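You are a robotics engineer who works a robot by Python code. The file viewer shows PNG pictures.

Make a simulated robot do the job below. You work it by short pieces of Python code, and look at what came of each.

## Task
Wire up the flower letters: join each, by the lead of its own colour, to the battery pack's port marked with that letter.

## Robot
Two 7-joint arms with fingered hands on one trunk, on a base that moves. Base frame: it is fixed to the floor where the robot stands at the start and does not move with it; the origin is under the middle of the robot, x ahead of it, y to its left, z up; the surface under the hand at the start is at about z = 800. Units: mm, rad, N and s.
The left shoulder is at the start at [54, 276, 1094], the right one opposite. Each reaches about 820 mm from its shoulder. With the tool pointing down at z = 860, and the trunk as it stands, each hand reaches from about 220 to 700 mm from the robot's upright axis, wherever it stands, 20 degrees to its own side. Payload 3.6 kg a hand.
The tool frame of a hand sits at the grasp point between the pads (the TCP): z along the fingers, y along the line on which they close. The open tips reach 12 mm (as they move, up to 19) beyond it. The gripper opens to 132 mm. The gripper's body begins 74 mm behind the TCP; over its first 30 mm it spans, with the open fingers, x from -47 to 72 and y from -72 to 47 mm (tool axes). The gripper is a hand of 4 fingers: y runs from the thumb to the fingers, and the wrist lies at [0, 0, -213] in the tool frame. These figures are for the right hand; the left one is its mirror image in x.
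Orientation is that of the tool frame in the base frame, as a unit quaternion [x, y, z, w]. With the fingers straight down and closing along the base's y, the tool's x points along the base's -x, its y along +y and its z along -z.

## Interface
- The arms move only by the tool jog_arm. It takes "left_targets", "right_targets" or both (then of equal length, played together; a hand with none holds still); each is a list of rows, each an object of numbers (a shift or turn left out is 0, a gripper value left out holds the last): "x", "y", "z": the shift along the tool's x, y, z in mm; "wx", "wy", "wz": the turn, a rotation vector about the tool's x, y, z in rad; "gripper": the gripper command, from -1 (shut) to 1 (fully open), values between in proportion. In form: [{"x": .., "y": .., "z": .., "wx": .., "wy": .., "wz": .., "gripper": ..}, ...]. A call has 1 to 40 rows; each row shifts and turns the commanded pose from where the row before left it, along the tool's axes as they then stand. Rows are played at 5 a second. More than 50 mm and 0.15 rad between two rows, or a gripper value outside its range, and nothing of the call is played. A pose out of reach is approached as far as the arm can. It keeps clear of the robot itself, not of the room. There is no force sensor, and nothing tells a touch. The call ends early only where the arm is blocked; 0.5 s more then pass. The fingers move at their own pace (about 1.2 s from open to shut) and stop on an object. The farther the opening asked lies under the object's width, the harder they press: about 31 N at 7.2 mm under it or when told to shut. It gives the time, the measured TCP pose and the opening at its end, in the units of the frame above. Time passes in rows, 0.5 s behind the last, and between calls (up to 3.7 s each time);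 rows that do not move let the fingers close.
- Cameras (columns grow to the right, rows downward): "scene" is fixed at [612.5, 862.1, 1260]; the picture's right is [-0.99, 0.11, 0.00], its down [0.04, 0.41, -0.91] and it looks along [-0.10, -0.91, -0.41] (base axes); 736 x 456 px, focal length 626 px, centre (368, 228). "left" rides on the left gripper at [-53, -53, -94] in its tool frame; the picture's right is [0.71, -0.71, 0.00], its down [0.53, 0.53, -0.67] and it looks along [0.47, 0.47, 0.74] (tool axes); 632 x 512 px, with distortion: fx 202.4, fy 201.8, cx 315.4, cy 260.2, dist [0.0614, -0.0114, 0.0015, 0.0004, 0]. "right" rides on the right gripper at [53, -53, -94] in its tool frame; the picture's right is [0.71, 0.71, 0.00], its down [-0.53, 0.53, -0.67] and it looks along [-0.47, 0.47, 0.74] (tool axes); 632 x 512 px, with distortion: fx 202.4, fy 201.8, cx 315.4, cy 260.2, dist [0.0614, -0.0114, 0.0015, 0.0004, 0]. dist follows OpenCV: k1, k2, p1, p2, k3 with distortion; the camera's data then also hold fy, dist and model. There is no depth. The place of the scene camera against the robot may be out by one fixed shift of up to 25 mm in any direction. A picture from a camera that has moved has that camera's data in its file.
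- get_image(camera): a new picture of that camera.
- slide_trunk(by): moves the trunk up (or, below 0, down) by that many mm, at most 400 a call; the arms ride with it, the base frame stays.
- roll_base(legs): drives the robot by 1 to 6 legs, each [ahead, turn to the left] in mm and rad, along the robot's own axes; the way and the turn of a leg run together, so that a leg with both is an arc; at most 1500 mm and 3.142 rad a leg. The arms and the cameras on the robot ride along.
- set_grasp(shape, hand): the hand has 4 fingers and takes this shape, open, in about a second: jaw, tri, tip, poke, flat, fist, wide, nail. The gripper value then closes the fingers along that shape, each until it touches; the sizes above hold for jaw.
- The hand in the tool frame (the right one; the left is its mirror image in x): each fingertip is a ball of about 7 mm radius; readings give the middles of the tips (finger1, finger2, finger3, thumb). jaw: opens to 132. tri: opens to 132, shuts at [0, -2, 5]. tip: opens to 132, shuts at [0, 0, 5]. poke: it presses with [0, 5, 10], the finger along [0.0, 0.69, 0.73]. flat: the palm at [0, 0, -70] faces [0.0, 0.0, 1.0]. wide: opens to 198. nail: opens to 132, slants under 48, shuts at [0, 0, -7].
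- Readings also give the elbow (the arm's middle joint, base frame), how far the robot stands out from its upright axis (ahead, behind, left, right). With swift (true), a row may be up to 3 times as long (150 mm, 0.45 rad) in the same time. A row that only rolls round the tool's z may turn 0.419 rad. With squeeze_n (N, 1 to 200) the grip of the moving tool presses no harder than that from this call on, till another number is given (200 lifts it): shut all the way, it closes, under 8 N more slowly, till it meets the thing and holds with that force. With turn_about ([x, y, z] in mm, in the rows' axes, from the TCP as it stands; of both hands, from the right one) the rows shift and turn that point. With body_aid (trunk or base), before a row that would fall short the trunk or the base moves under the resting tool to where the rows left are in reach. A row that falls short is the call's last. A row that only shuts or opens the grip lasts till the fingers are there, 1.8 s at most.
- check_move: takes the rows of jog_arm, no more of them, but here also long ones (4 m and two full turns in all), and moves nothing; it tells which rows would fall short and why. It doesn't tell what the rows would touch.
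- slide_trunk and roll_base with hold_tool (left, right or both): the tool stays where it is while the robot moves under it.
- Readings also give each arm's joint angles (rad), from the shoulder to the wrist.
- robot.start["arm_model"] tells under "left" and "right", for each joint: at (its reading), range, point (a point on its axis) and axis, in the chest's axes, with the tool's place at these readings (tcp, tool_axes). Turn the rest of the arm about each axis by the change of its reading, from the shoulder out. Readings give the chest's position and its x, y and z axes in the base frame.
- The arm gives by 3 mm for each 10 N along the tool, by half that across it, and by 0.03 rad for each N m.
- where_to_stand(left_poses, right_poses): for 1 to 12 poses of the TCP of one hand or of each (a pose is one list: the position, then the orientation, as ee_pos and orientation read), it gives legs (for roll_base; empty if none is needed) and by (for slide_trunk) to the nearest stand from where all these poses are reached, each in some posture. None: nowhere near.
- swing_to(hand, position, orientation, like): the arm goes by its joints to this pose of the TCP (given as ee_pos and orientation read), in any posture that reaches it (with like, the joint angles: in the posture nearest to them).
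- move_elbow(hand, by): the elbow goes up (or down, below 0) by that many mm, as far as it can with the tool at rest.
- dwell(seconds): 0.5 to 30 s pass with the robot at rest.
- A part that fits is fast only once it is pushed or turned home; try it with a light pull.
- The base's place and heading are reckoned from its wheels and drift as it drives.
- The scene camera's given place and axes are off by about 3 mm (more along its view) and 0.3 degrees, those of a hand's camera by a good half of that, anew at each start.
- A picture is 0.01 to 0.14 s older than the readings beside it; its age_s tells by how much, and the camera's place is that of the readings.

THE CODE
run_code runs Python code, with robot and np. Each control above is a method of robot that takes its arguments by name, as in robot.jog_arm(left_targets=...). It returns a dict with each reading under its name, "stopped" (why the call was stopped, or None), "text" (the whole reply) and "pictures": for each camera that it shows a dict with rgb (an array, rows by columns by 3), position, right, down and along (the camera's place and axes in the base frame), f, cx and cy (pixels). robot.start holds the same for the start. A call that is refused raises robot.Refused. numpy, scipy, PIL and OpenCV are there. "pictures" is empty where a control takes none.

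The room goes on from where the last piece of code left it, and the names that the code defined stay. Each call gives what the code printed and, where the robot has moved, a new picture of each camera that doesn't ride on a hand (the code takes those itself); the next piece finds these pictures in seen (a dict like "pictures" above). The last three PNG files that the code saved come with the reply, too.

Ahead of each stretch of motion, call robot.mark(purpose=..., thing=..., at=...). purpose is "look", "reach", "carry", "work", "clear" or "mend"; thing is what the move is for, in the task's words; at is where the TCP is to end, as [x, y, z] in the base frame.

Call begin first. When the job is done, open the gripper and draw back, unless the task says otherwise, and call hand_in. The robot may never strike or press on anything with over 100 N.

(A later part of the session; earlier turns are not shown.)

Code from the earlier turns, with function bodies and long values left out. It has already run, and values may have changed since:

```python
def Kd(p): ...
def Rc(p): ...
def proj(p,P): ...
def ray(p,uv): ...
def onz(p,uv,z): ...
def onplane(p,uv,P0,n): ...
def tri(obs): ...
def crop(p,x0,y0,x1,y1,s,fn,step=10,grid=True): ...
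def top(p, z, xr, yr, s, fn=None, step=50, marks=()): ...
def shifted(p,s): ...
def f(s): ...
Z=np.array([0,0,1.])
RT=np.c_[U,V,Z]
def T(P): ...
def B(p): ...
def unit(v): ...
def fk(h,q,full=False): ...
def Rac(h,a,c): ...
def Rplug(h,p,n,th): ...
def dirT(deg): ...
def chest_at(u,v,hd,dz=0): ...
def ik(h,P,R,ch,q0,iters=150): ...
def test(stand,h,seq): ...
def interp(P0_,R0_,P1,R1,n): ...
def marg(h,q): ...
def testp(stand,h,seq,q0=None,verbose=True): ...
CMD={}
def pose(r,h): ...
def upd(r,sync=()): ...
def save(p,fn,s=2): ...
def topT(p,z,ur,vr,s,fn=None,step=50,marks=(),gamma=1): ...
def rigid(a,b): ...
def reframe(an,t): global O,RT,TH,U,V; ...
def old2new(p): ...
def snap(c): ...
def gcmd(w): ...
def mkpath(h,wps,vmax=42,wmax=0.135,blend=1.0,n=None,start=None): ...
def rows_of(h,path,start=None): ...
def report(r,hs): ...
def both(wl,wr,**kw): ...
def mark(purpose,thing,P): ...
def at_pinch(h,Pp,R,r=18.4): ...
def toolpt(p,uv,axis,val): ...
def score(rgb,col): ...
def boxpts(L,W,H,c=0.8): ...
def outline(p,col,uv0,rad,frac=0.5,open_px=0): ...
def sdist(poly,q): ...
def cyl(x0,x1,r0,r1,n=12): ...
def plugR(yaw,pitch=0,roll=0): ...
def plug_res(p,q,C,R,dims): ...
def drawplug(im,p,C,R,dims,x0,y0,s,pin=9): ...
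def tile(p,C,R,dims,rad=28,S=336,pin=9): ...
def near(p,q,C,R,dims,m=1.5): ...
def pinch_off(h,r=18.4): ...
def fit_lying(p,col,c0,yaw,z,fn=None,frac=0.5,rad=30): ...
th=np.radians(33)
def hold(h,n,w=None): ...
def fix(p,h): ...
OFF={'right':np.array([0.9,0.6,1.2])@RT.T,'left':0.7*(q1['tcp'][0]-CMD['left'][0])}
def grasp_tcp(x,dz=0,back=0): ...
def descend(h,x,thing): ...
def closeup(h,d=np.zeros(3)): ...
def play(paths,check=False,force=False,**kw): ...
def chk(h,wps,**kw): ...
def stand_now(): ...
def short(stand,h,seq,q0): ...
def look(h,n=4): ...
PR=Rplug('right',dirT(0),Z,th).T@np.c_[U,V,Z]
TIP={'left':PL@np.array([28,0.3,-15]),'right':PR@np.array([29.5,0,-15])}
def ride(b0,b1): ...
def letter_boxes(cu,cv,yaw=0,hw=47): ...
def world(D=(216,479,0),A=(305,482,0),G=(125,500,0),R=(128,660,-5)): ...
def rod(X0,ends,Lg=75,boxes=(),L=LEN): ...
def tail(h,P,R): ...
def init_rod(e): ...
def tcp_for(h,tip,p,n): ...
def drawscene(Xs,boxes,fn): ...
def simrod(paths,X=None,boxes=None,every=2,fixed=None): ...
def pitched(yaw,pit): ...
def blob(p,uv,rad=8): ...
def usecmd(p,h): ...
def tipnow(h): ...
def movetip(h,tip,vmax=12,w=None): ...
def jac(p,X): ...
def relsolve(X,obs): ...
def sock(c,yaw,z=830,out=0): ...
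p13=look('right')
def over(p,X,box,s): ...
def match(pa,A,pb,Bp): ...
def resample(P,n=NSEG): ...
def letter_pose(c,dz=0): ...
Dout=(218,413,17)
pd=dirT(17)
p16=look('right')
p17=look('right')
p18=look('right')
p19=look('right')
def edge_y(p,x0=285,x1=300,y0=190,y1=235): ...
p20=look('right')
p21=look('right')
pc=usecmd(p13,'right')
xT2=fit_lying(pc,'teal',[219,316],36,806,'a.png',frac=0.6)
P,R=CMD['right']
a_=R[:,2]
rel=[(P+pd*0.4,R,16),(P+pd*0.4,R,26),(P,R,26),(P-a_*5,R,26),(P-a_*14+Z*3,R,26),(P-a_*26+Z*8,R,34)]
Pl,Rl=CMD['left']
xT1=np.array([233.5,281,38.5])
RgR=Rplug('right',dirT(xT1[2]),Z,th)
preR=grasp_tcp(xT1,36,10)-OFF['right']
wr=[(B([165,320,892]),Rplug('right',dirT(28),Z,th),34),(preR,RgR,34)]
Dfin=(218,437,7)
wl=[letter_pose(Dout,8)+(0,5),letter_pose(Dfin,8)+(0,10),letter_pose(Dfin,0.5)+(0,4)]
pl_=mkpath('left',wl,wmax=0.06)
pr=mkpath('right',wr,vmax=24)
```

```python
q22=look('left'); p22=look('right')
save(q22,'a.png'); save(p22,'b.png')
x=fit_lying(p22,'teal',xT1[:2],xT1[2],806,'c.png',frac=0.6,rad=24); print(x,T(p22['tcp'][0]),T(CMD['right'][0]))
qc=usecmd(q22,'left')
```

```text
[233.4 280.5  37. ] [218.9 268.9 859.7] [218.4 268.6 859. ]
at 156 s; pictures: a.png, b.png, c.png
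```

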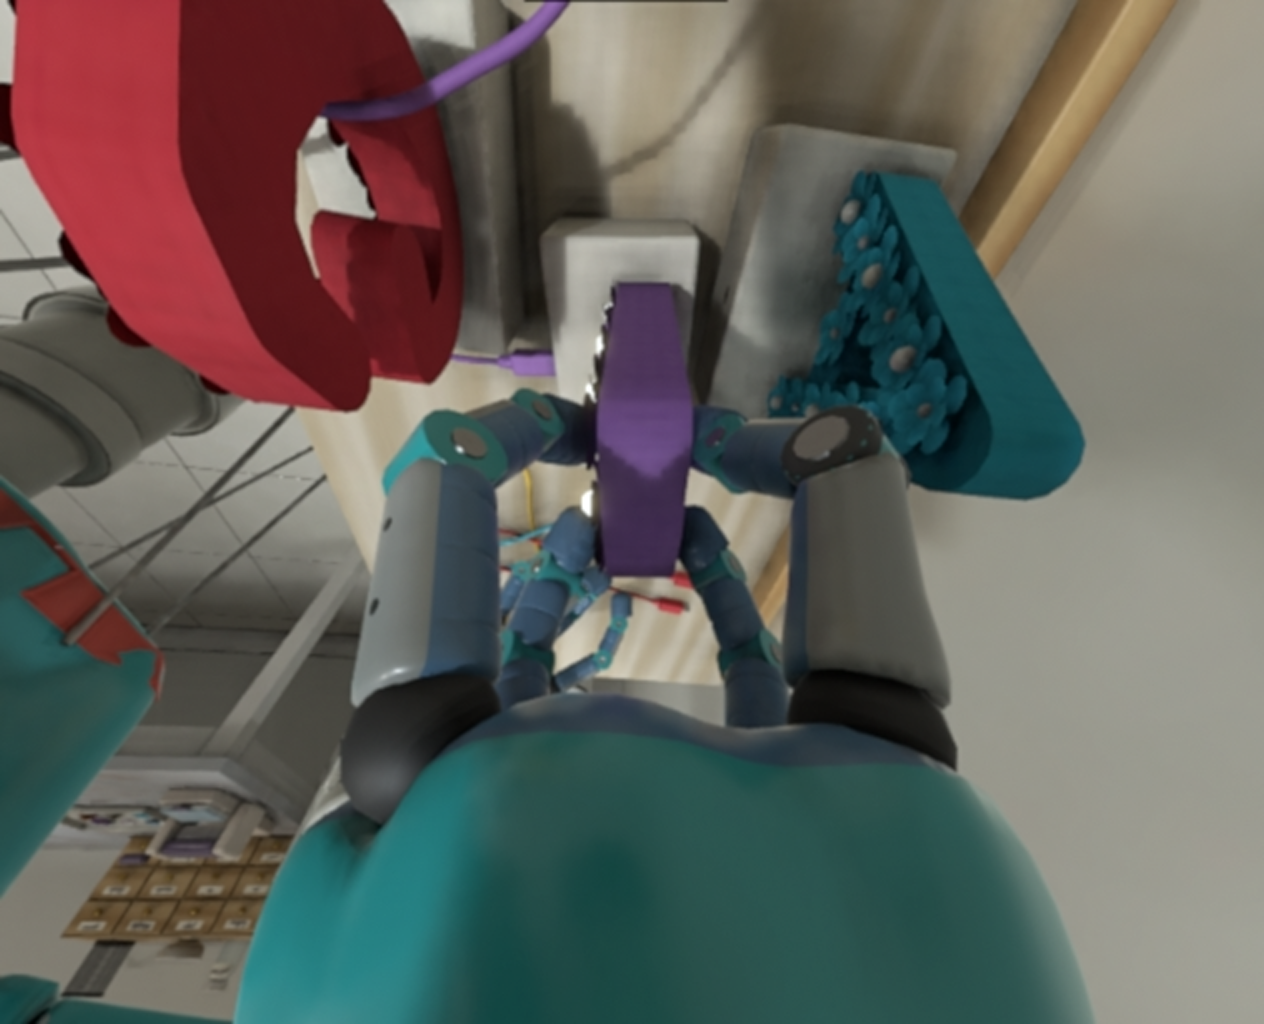

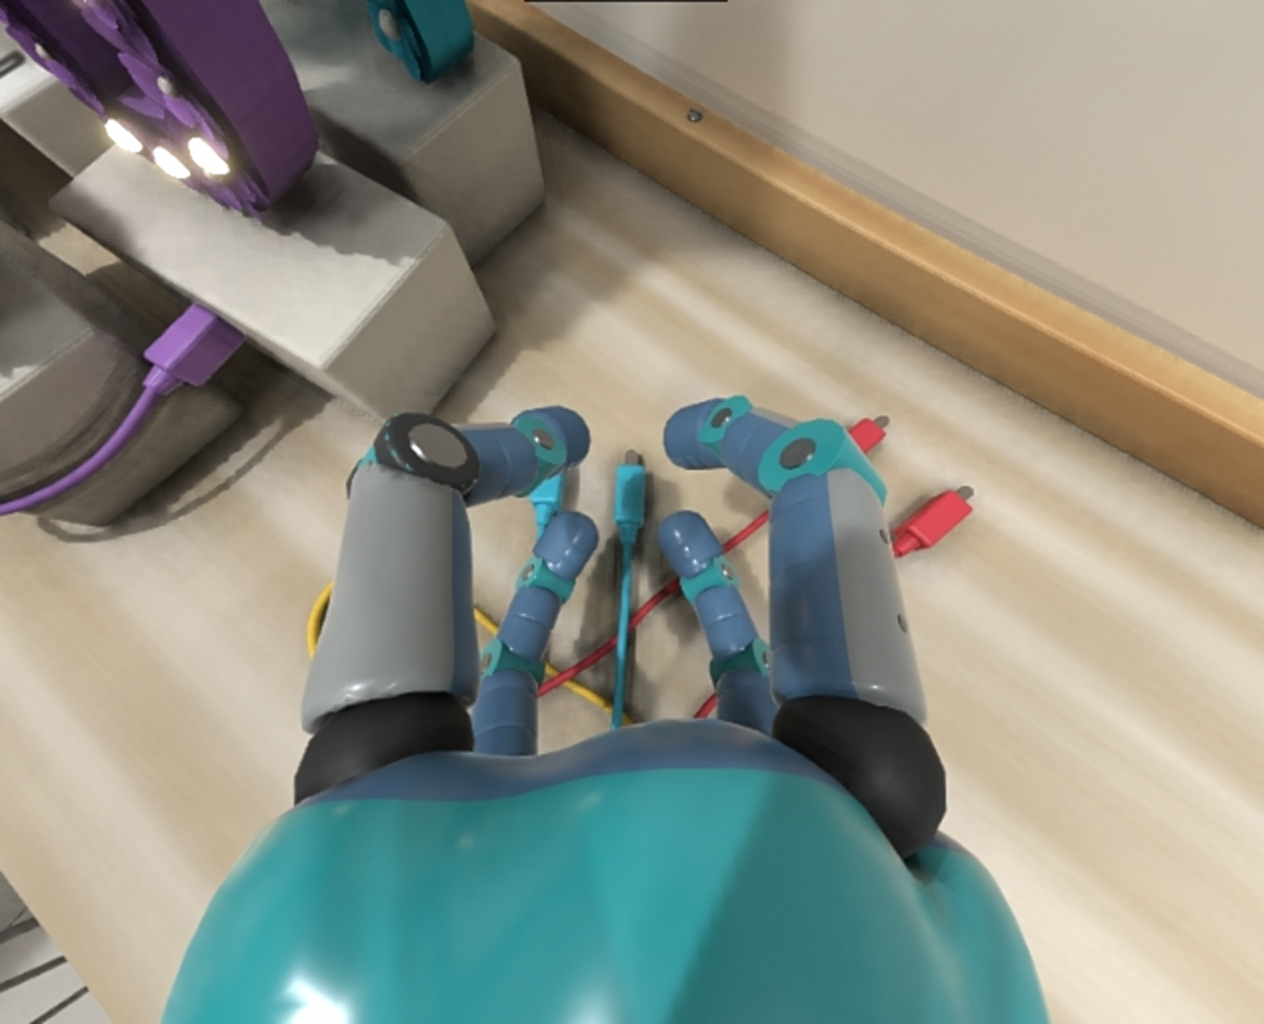

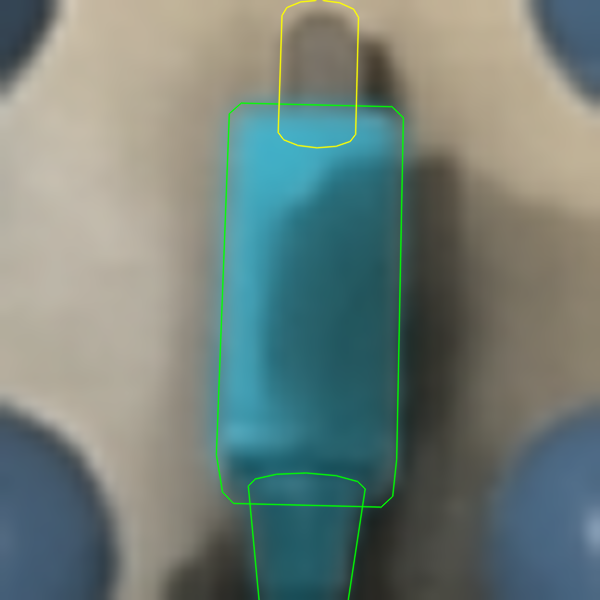

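```python
c=[T(onz(p22,uv,853.5)) for uv in ((24.5,104),(162,185.5),(223,111))]; print(c); print('D centre',(c[0]+c[2])/2,np.degrees(np.arctan2(*(c[2]-c[1])[[1,0]])))
OFF['right']=0.5*(OFF['right']+p22['tcp'][0]-CMD['right'][0]); xT1=x.copy(); xT1[:2]+=(T(CMD['right'][0]+OFF['right'])-T(p22['tcp'][0]))[:2]
R=Rplug('right',dirT(xT1[2]),Z,th); P=grasp_tcp(xT1,3,-1)-OFF['right']
pr=mkpath('right',[(P+Z*14,R,34),(P,R,34,8)],vmax=12)
Pl,Rl=CMD['left']
pl_=[(Pl,Rl,40),(Pl,Rl,58)]+mkpath('left',[(Pl+Z*30,Rl,58,14),(Pl+Z*75,Rl,58)],vmax=25)
pl_=[(a,b,max(w,58) if i>1 else w) for i,(a,b,w) in enumerate(pl_)]
mark('reach','teal lead',P)
r=play({'left':pl_,'right':pr})
p23=look('right'); crop(p23,250,190,380,330,8,'b.png',10)
x=fit_lying(p23,'teal',xT1[:2],xT1[2],806,frac=0.6,rad=28); print(x,T(p23['tcp'][0]),T(grasp_tcp(x,3,-1)))
```

```text
[array([177.7, 497.3, 853.5]), array([192.8, 376. , 853.5]), array([262.3, 388.8, 853.5])]
D centre [220.  443.1 853.5] 10.449712474796735
left tcp [ 225.5  451.7 1050.9] err [-1.6 -1.1  0.4] rot [ 0.  2. -4.] gap 57.7 q [ 1.8   1.06 -1.22  1.62 -1.23  1.78  2.01] el [  76.  690. 1197.]
right tcp [229.3 276.3 826.1] err [2.  0.3 0.3] rot [-5.  1.  4.] gap 34.8 q [ 1.67  0.54 -1.87  1.89  0.17 -0.77 -2.09] el [  55.  -68. 1103.]
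[233.1 279.9  35.8] [228.9 276.7 826.5] [227.5 275.8 826.3]
at 158 s; pictures: scene, b.png
```

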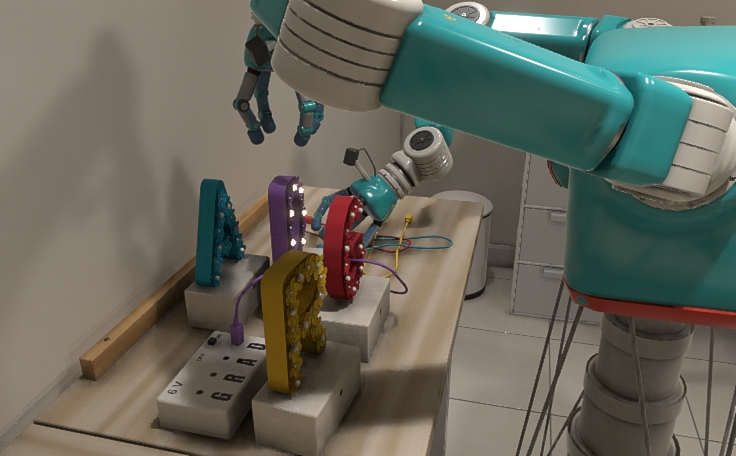

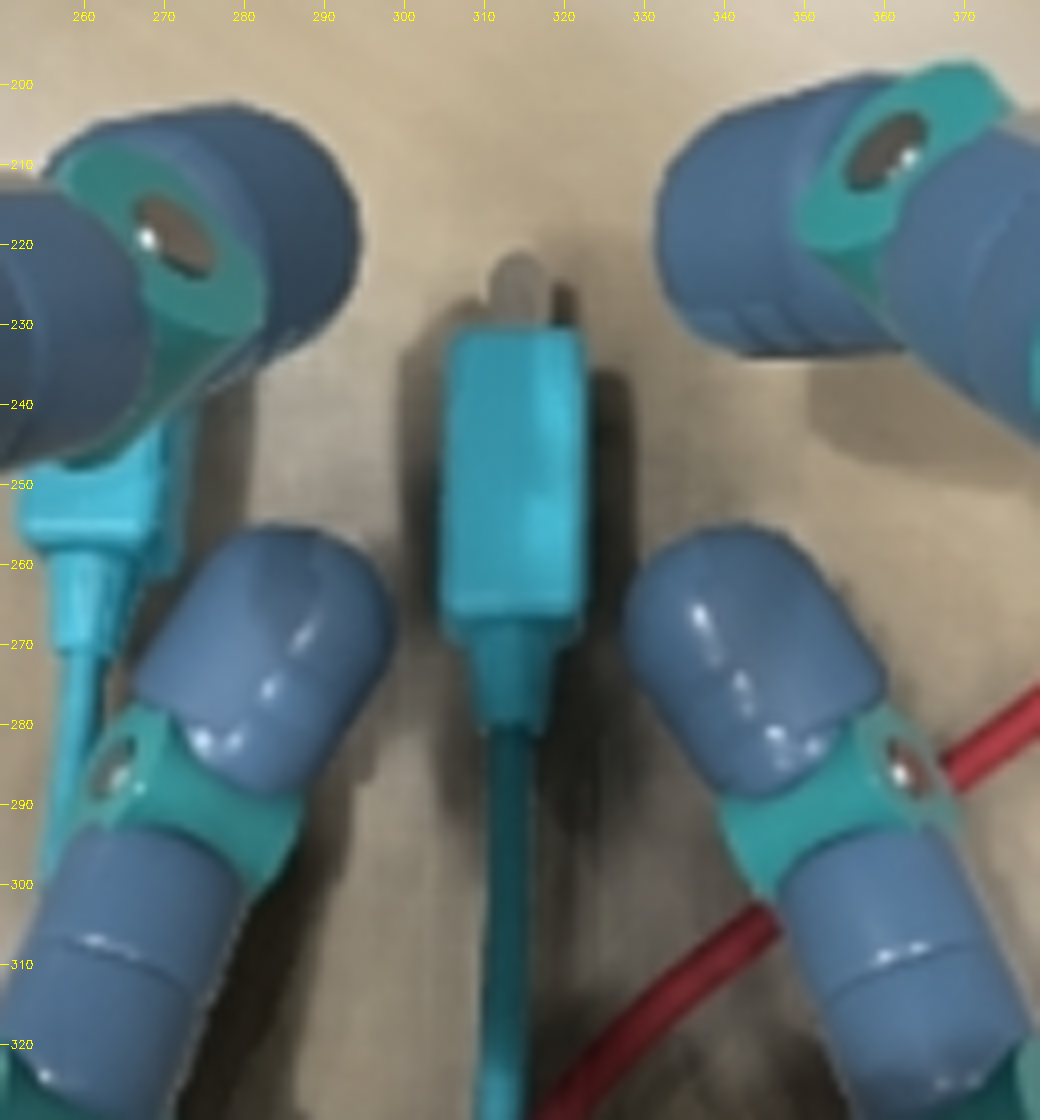

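```python
pth=closeup('right',-dirT(36.5)*1.8)
mark('reach','teal lead',pth[-1][0])
r=play({'right':pth}); print(r['right_fingertips'])
TIP['right']=PR@np.array([29.5,0,-15])
wr=[tcp_for('right',tipnow('right')+[8,6,16],*pitched(35,0))+(0,8),tcp_for('right',[345,325,850],*pitched(26,0))+(0,18),tcp_for('right',[372,310,915],*pitched(18,0))+(0,18)]
mark('work','teal lead out of the tangle',wr[-1][0])
r=play({'right':mkpath('right',wr)}); print(r['right_fingertips'])
```

```text
right tcp [229.  274.7 825.1] err [ 3.2 -0.3  2.3] rot [-2.  0. -1.] gap 1.4 q [ 1.66  0.54 -1.87  1.89  0.16 -0.78 -2.08] el [  58.  -71. 1103.]
[[-3.2, 0.1, 6.1], [1.0, 13.0, 3.4], [-15.0, 0.4, 3.7], [-0.2, -6.6, 7.3]]
right tcp [346.5 301.1 930.4] err [2.6 0.3 0.4] rot [-2.  1.  0.] gap 1.3 q [ 1.93  0.36 -1.82  1.45  0.76 -0.77 -2.24] el [  59.   10. 1171.]
[[-3.2, 0.1, 6.1], [1.0, 13.0, 3.4], [-15.0, 0.4, 3.7], [-0.2, -6.6, 7.3]]
at 165 s; pictures: scene
```

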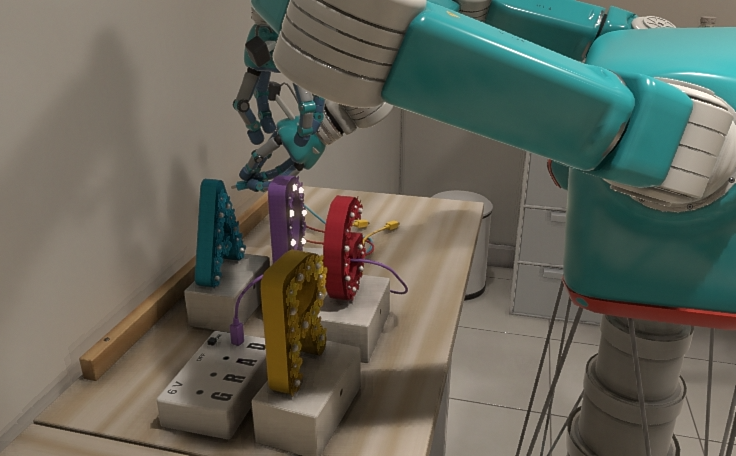

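```python
q24=look('left'); p24=look('right'); s24=look('scene',8)
crop(q24,170,190,420,380,5,'a.png',20); save(p24,'b.png'); crop(s24,290,170,490,310,6,'c.png',10)
```

```text
at 165 s; pictures: a.png, b.png, c.png
```

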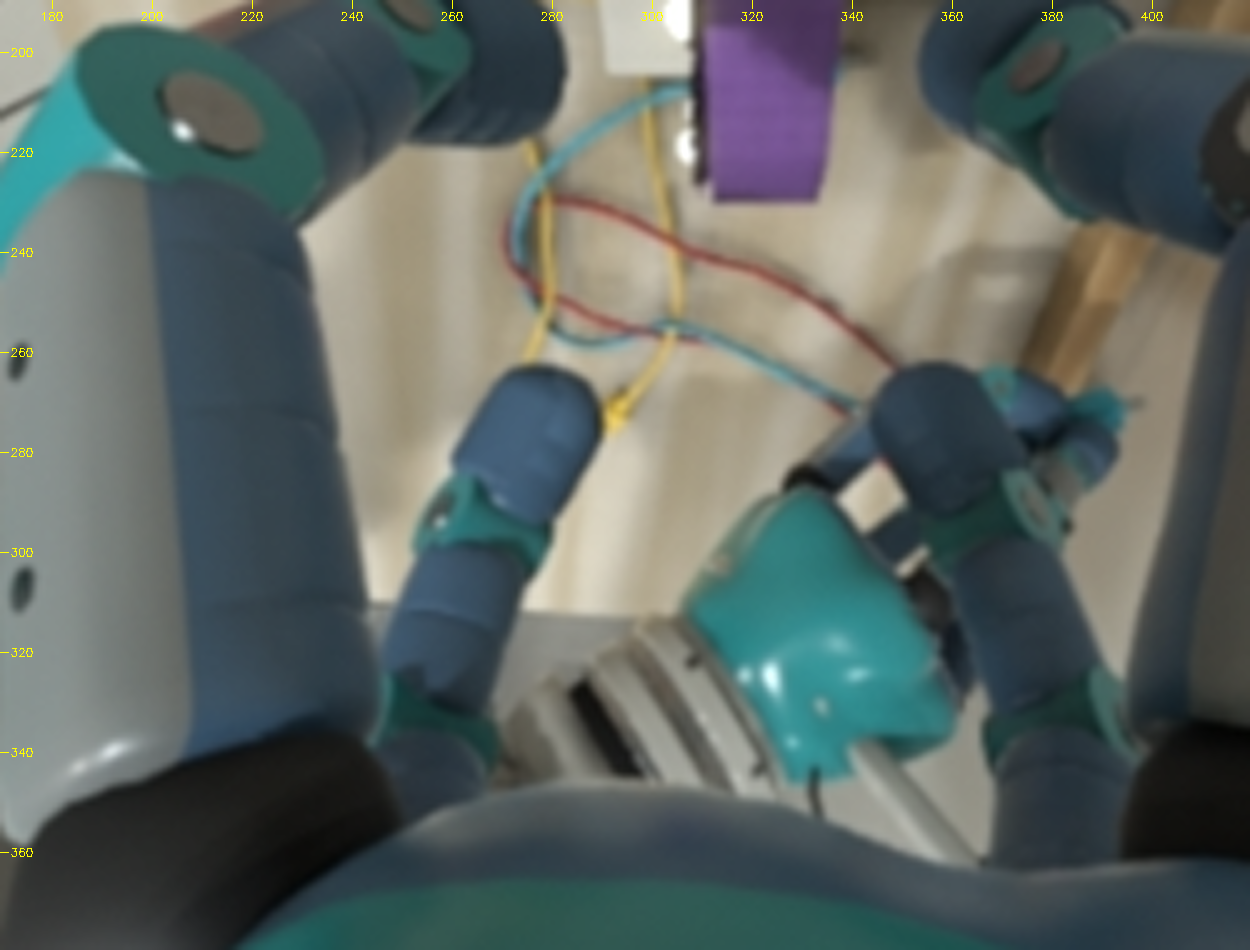

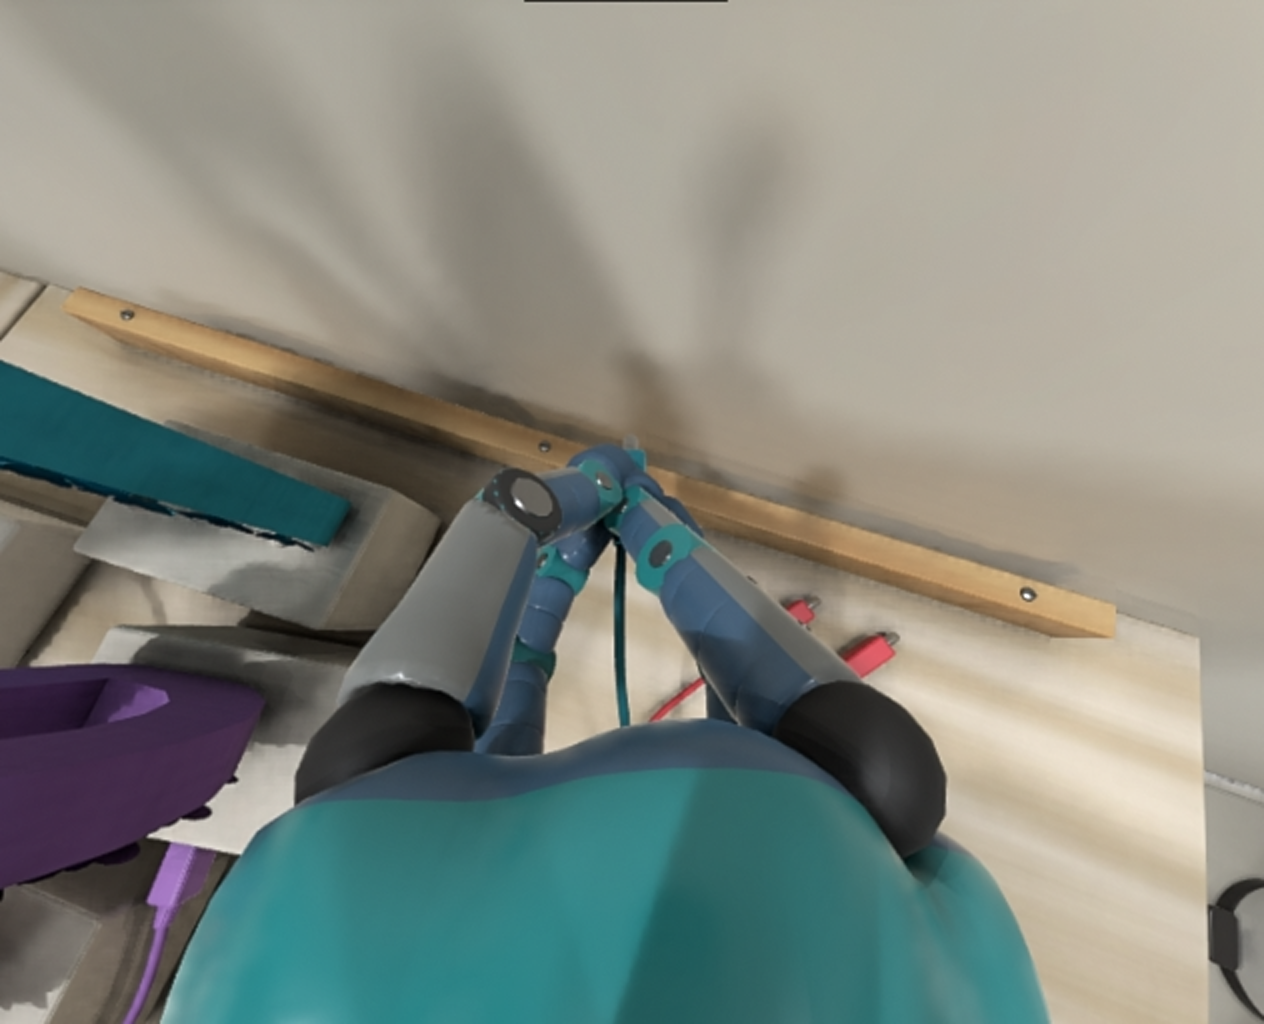

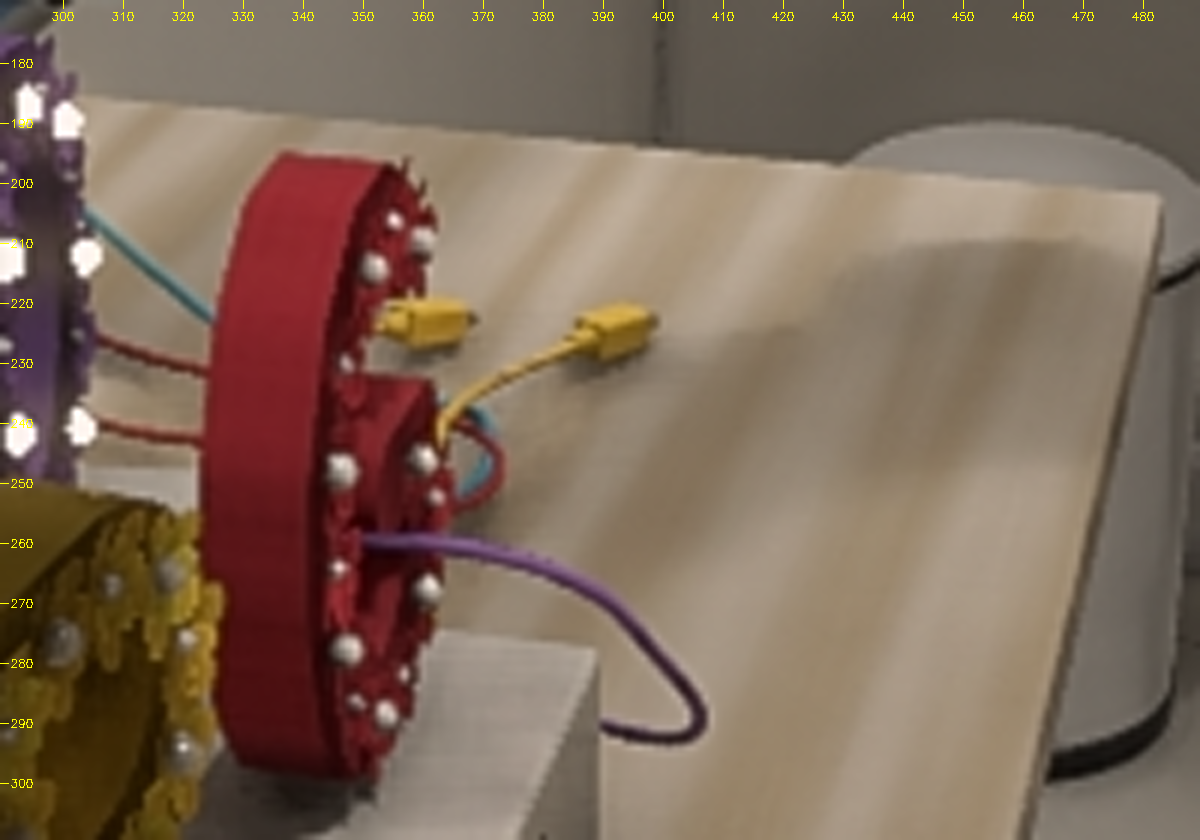

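```python
topT(q24,806,(60,400),(80,460),3,'a.png')
crop(p24,270,190,370,300,9,'b.png',10)
for uv in ((391,224.5),(362,223)): print(T(onz(s24,uv,806)))
```

```text
[152.5 161.4 806. ]
[203.8 167.9 806. ]
at 165 s; pictures: a.png, b.png
```

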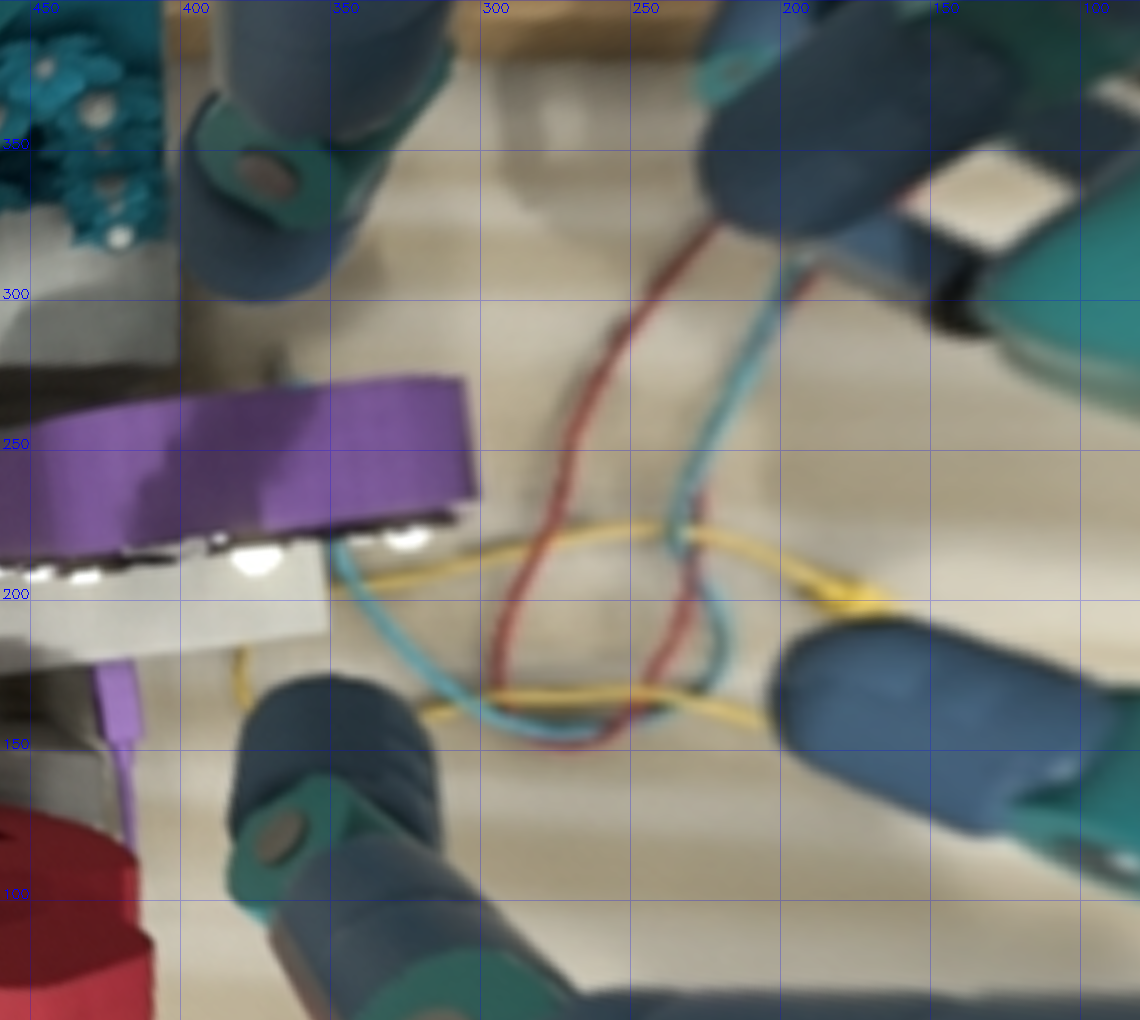

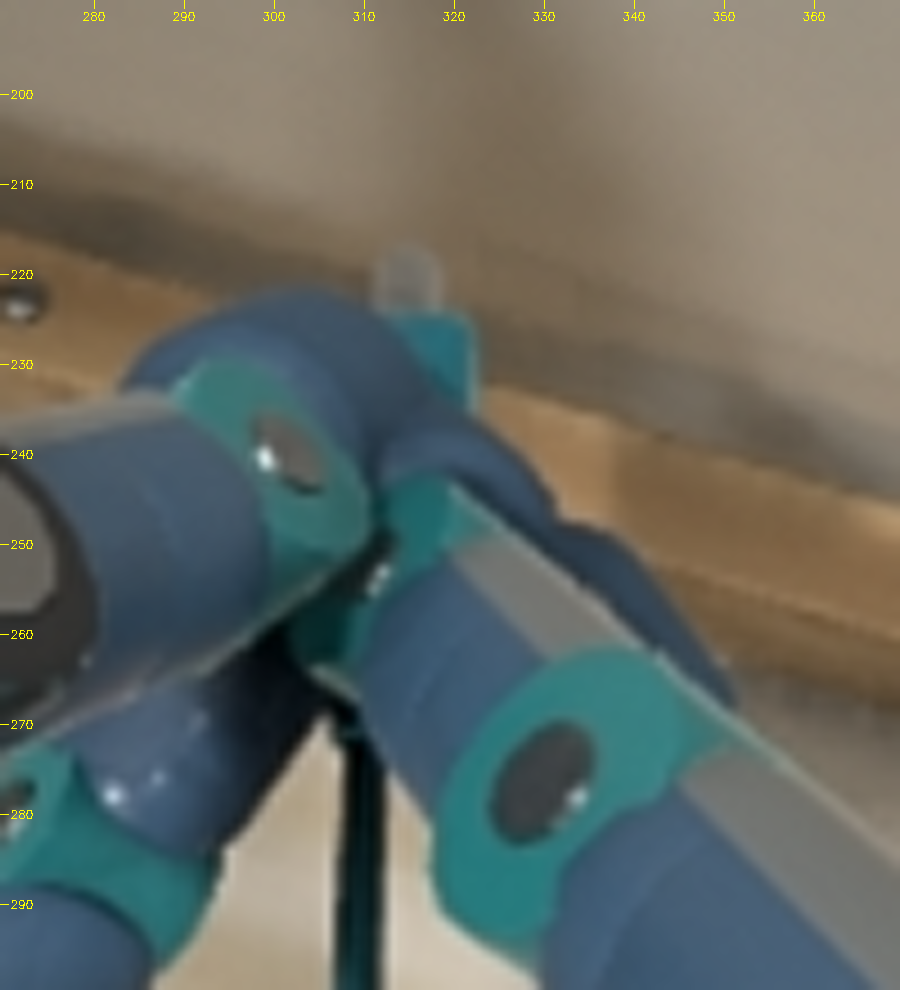

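```python
wr=[tcp_for('right',[335,290,1010],*pitched(14,0)),tcp_for('right',[305,272,1100],*pitched(10,-5))]
mark('work','teal lead out of the tangle',wr[-1][0])
r=play({'right':mkpath('right',wr,vmax=20)}); print(r['right_fingertips'])
```

```text
right tcp [ 276.2  267.9 1111.9] err [ 1.4  1.3 -0.5] rot [0. 2. 3.] gap 1.3 q [ 2.27  0.61 -1.69  1.77  1.03 -1.04 -2.25] el [  -2.  -28. 1292.]
[[-4.2, 0.4, 6.0], [-0.5, 12.5, 2.4], [-15.0, 0.4, 3.7], [-0.2, -6.6, 7.3]]
at 168 s; pictures: scene
```

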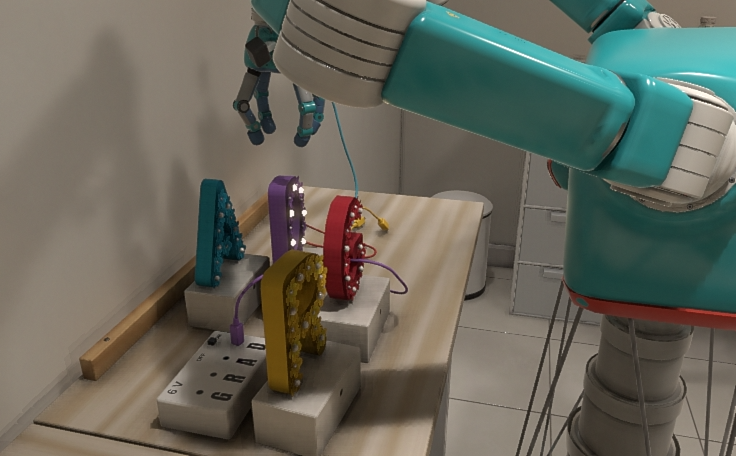

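```python
q25=look('left'); p25=look('right'); s25=look('scene',8)
save(q25,'a.png'); save(p25,'b.png'); crop(s25,270,90,490,310,5,'c.png',10)
```

```text
at 168 s; pictures: a.png, b.png, c.png
```

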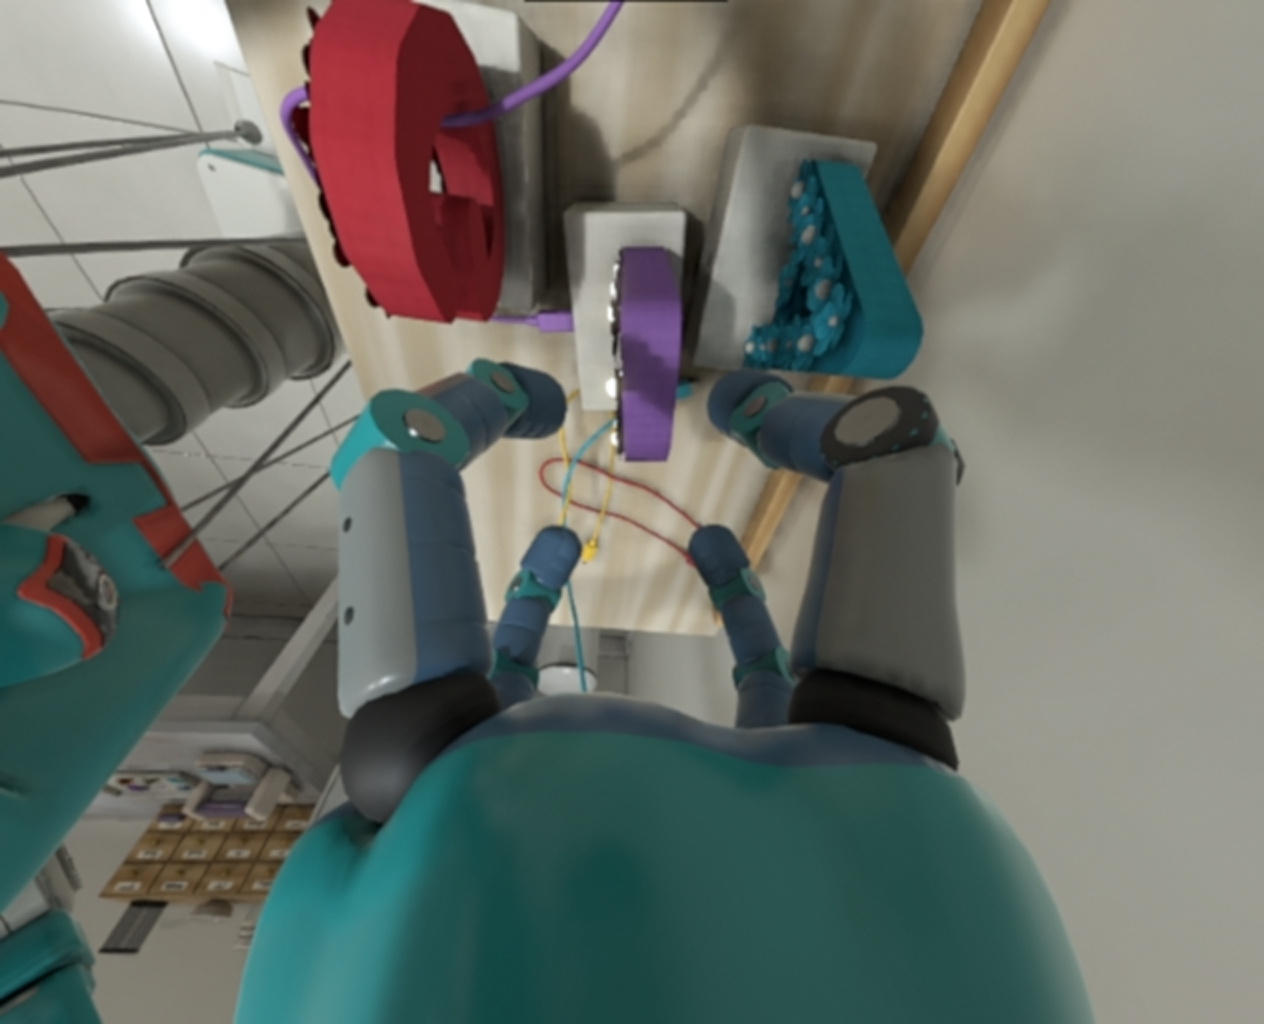

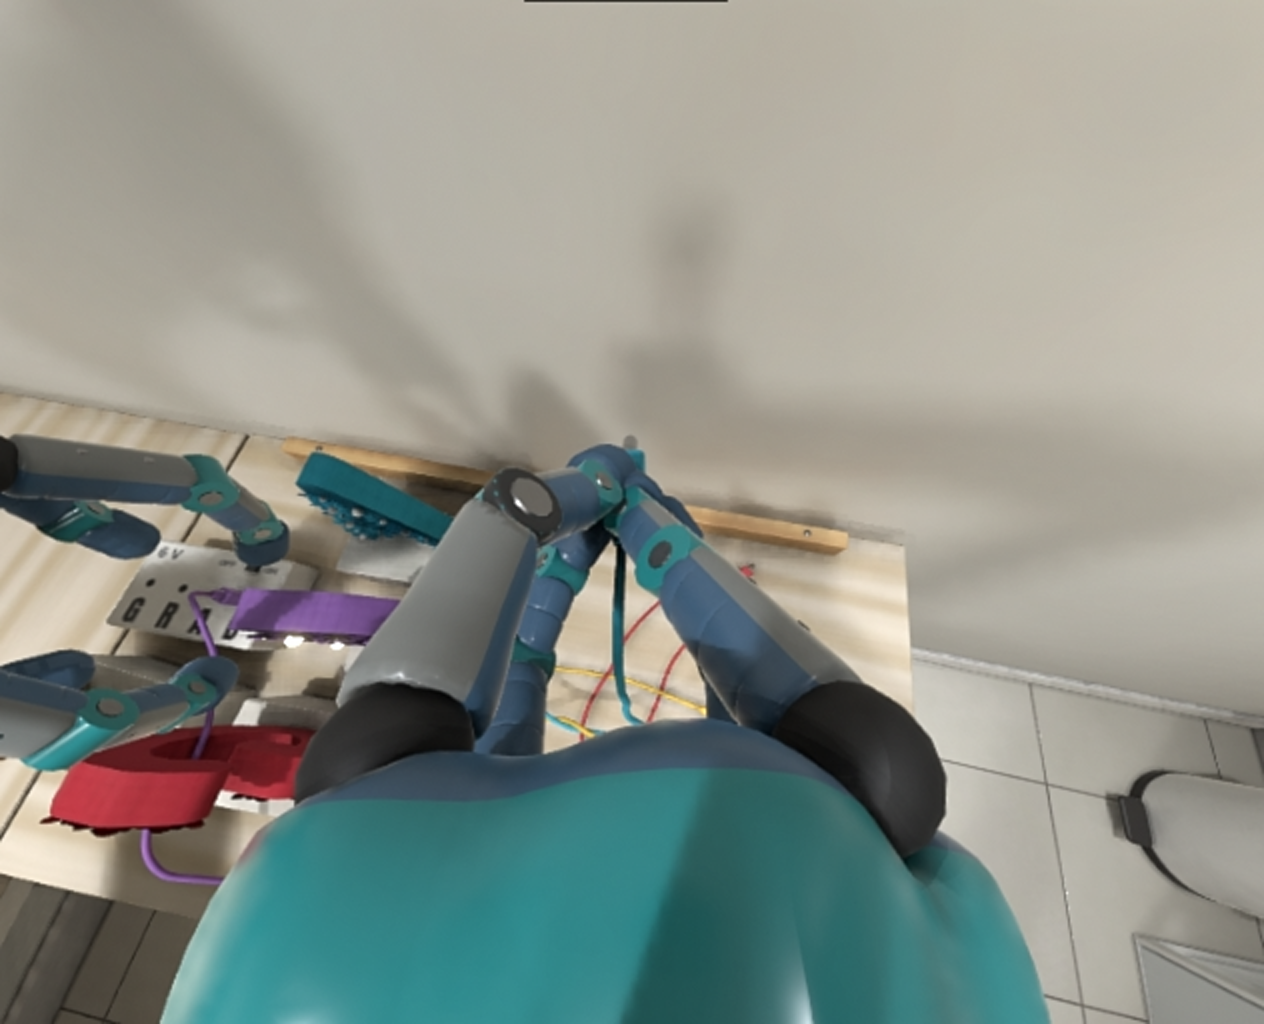

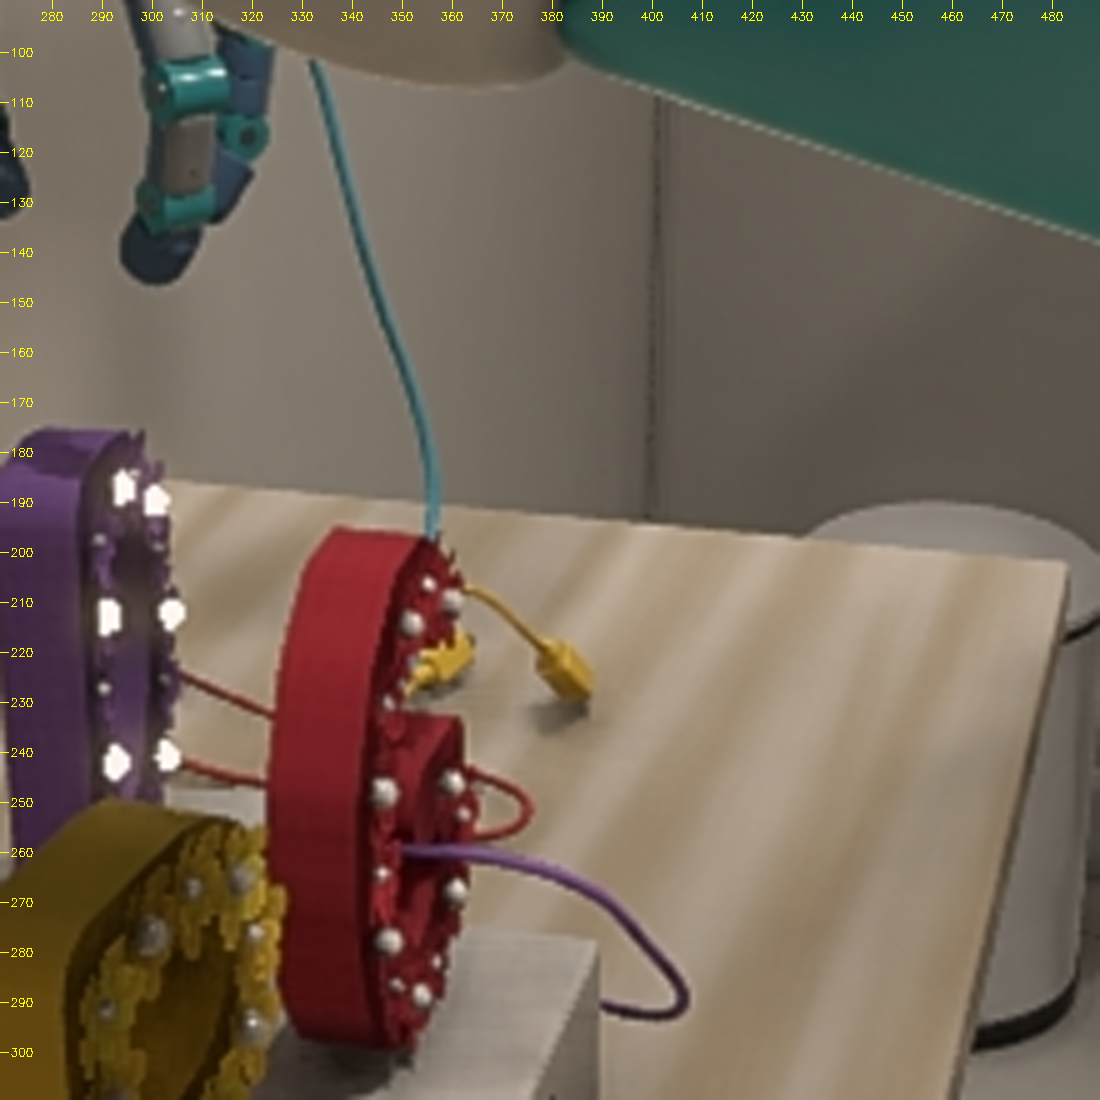

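```python
ps=look('scene'); pl=look('left'); pr=look('right')
save(ps,'s26.png'); save(pl,'p26.png'); save(pr,'q26.png')
```

```text
at 168 s; pictures: s26.png, p26.png, q26.png
```

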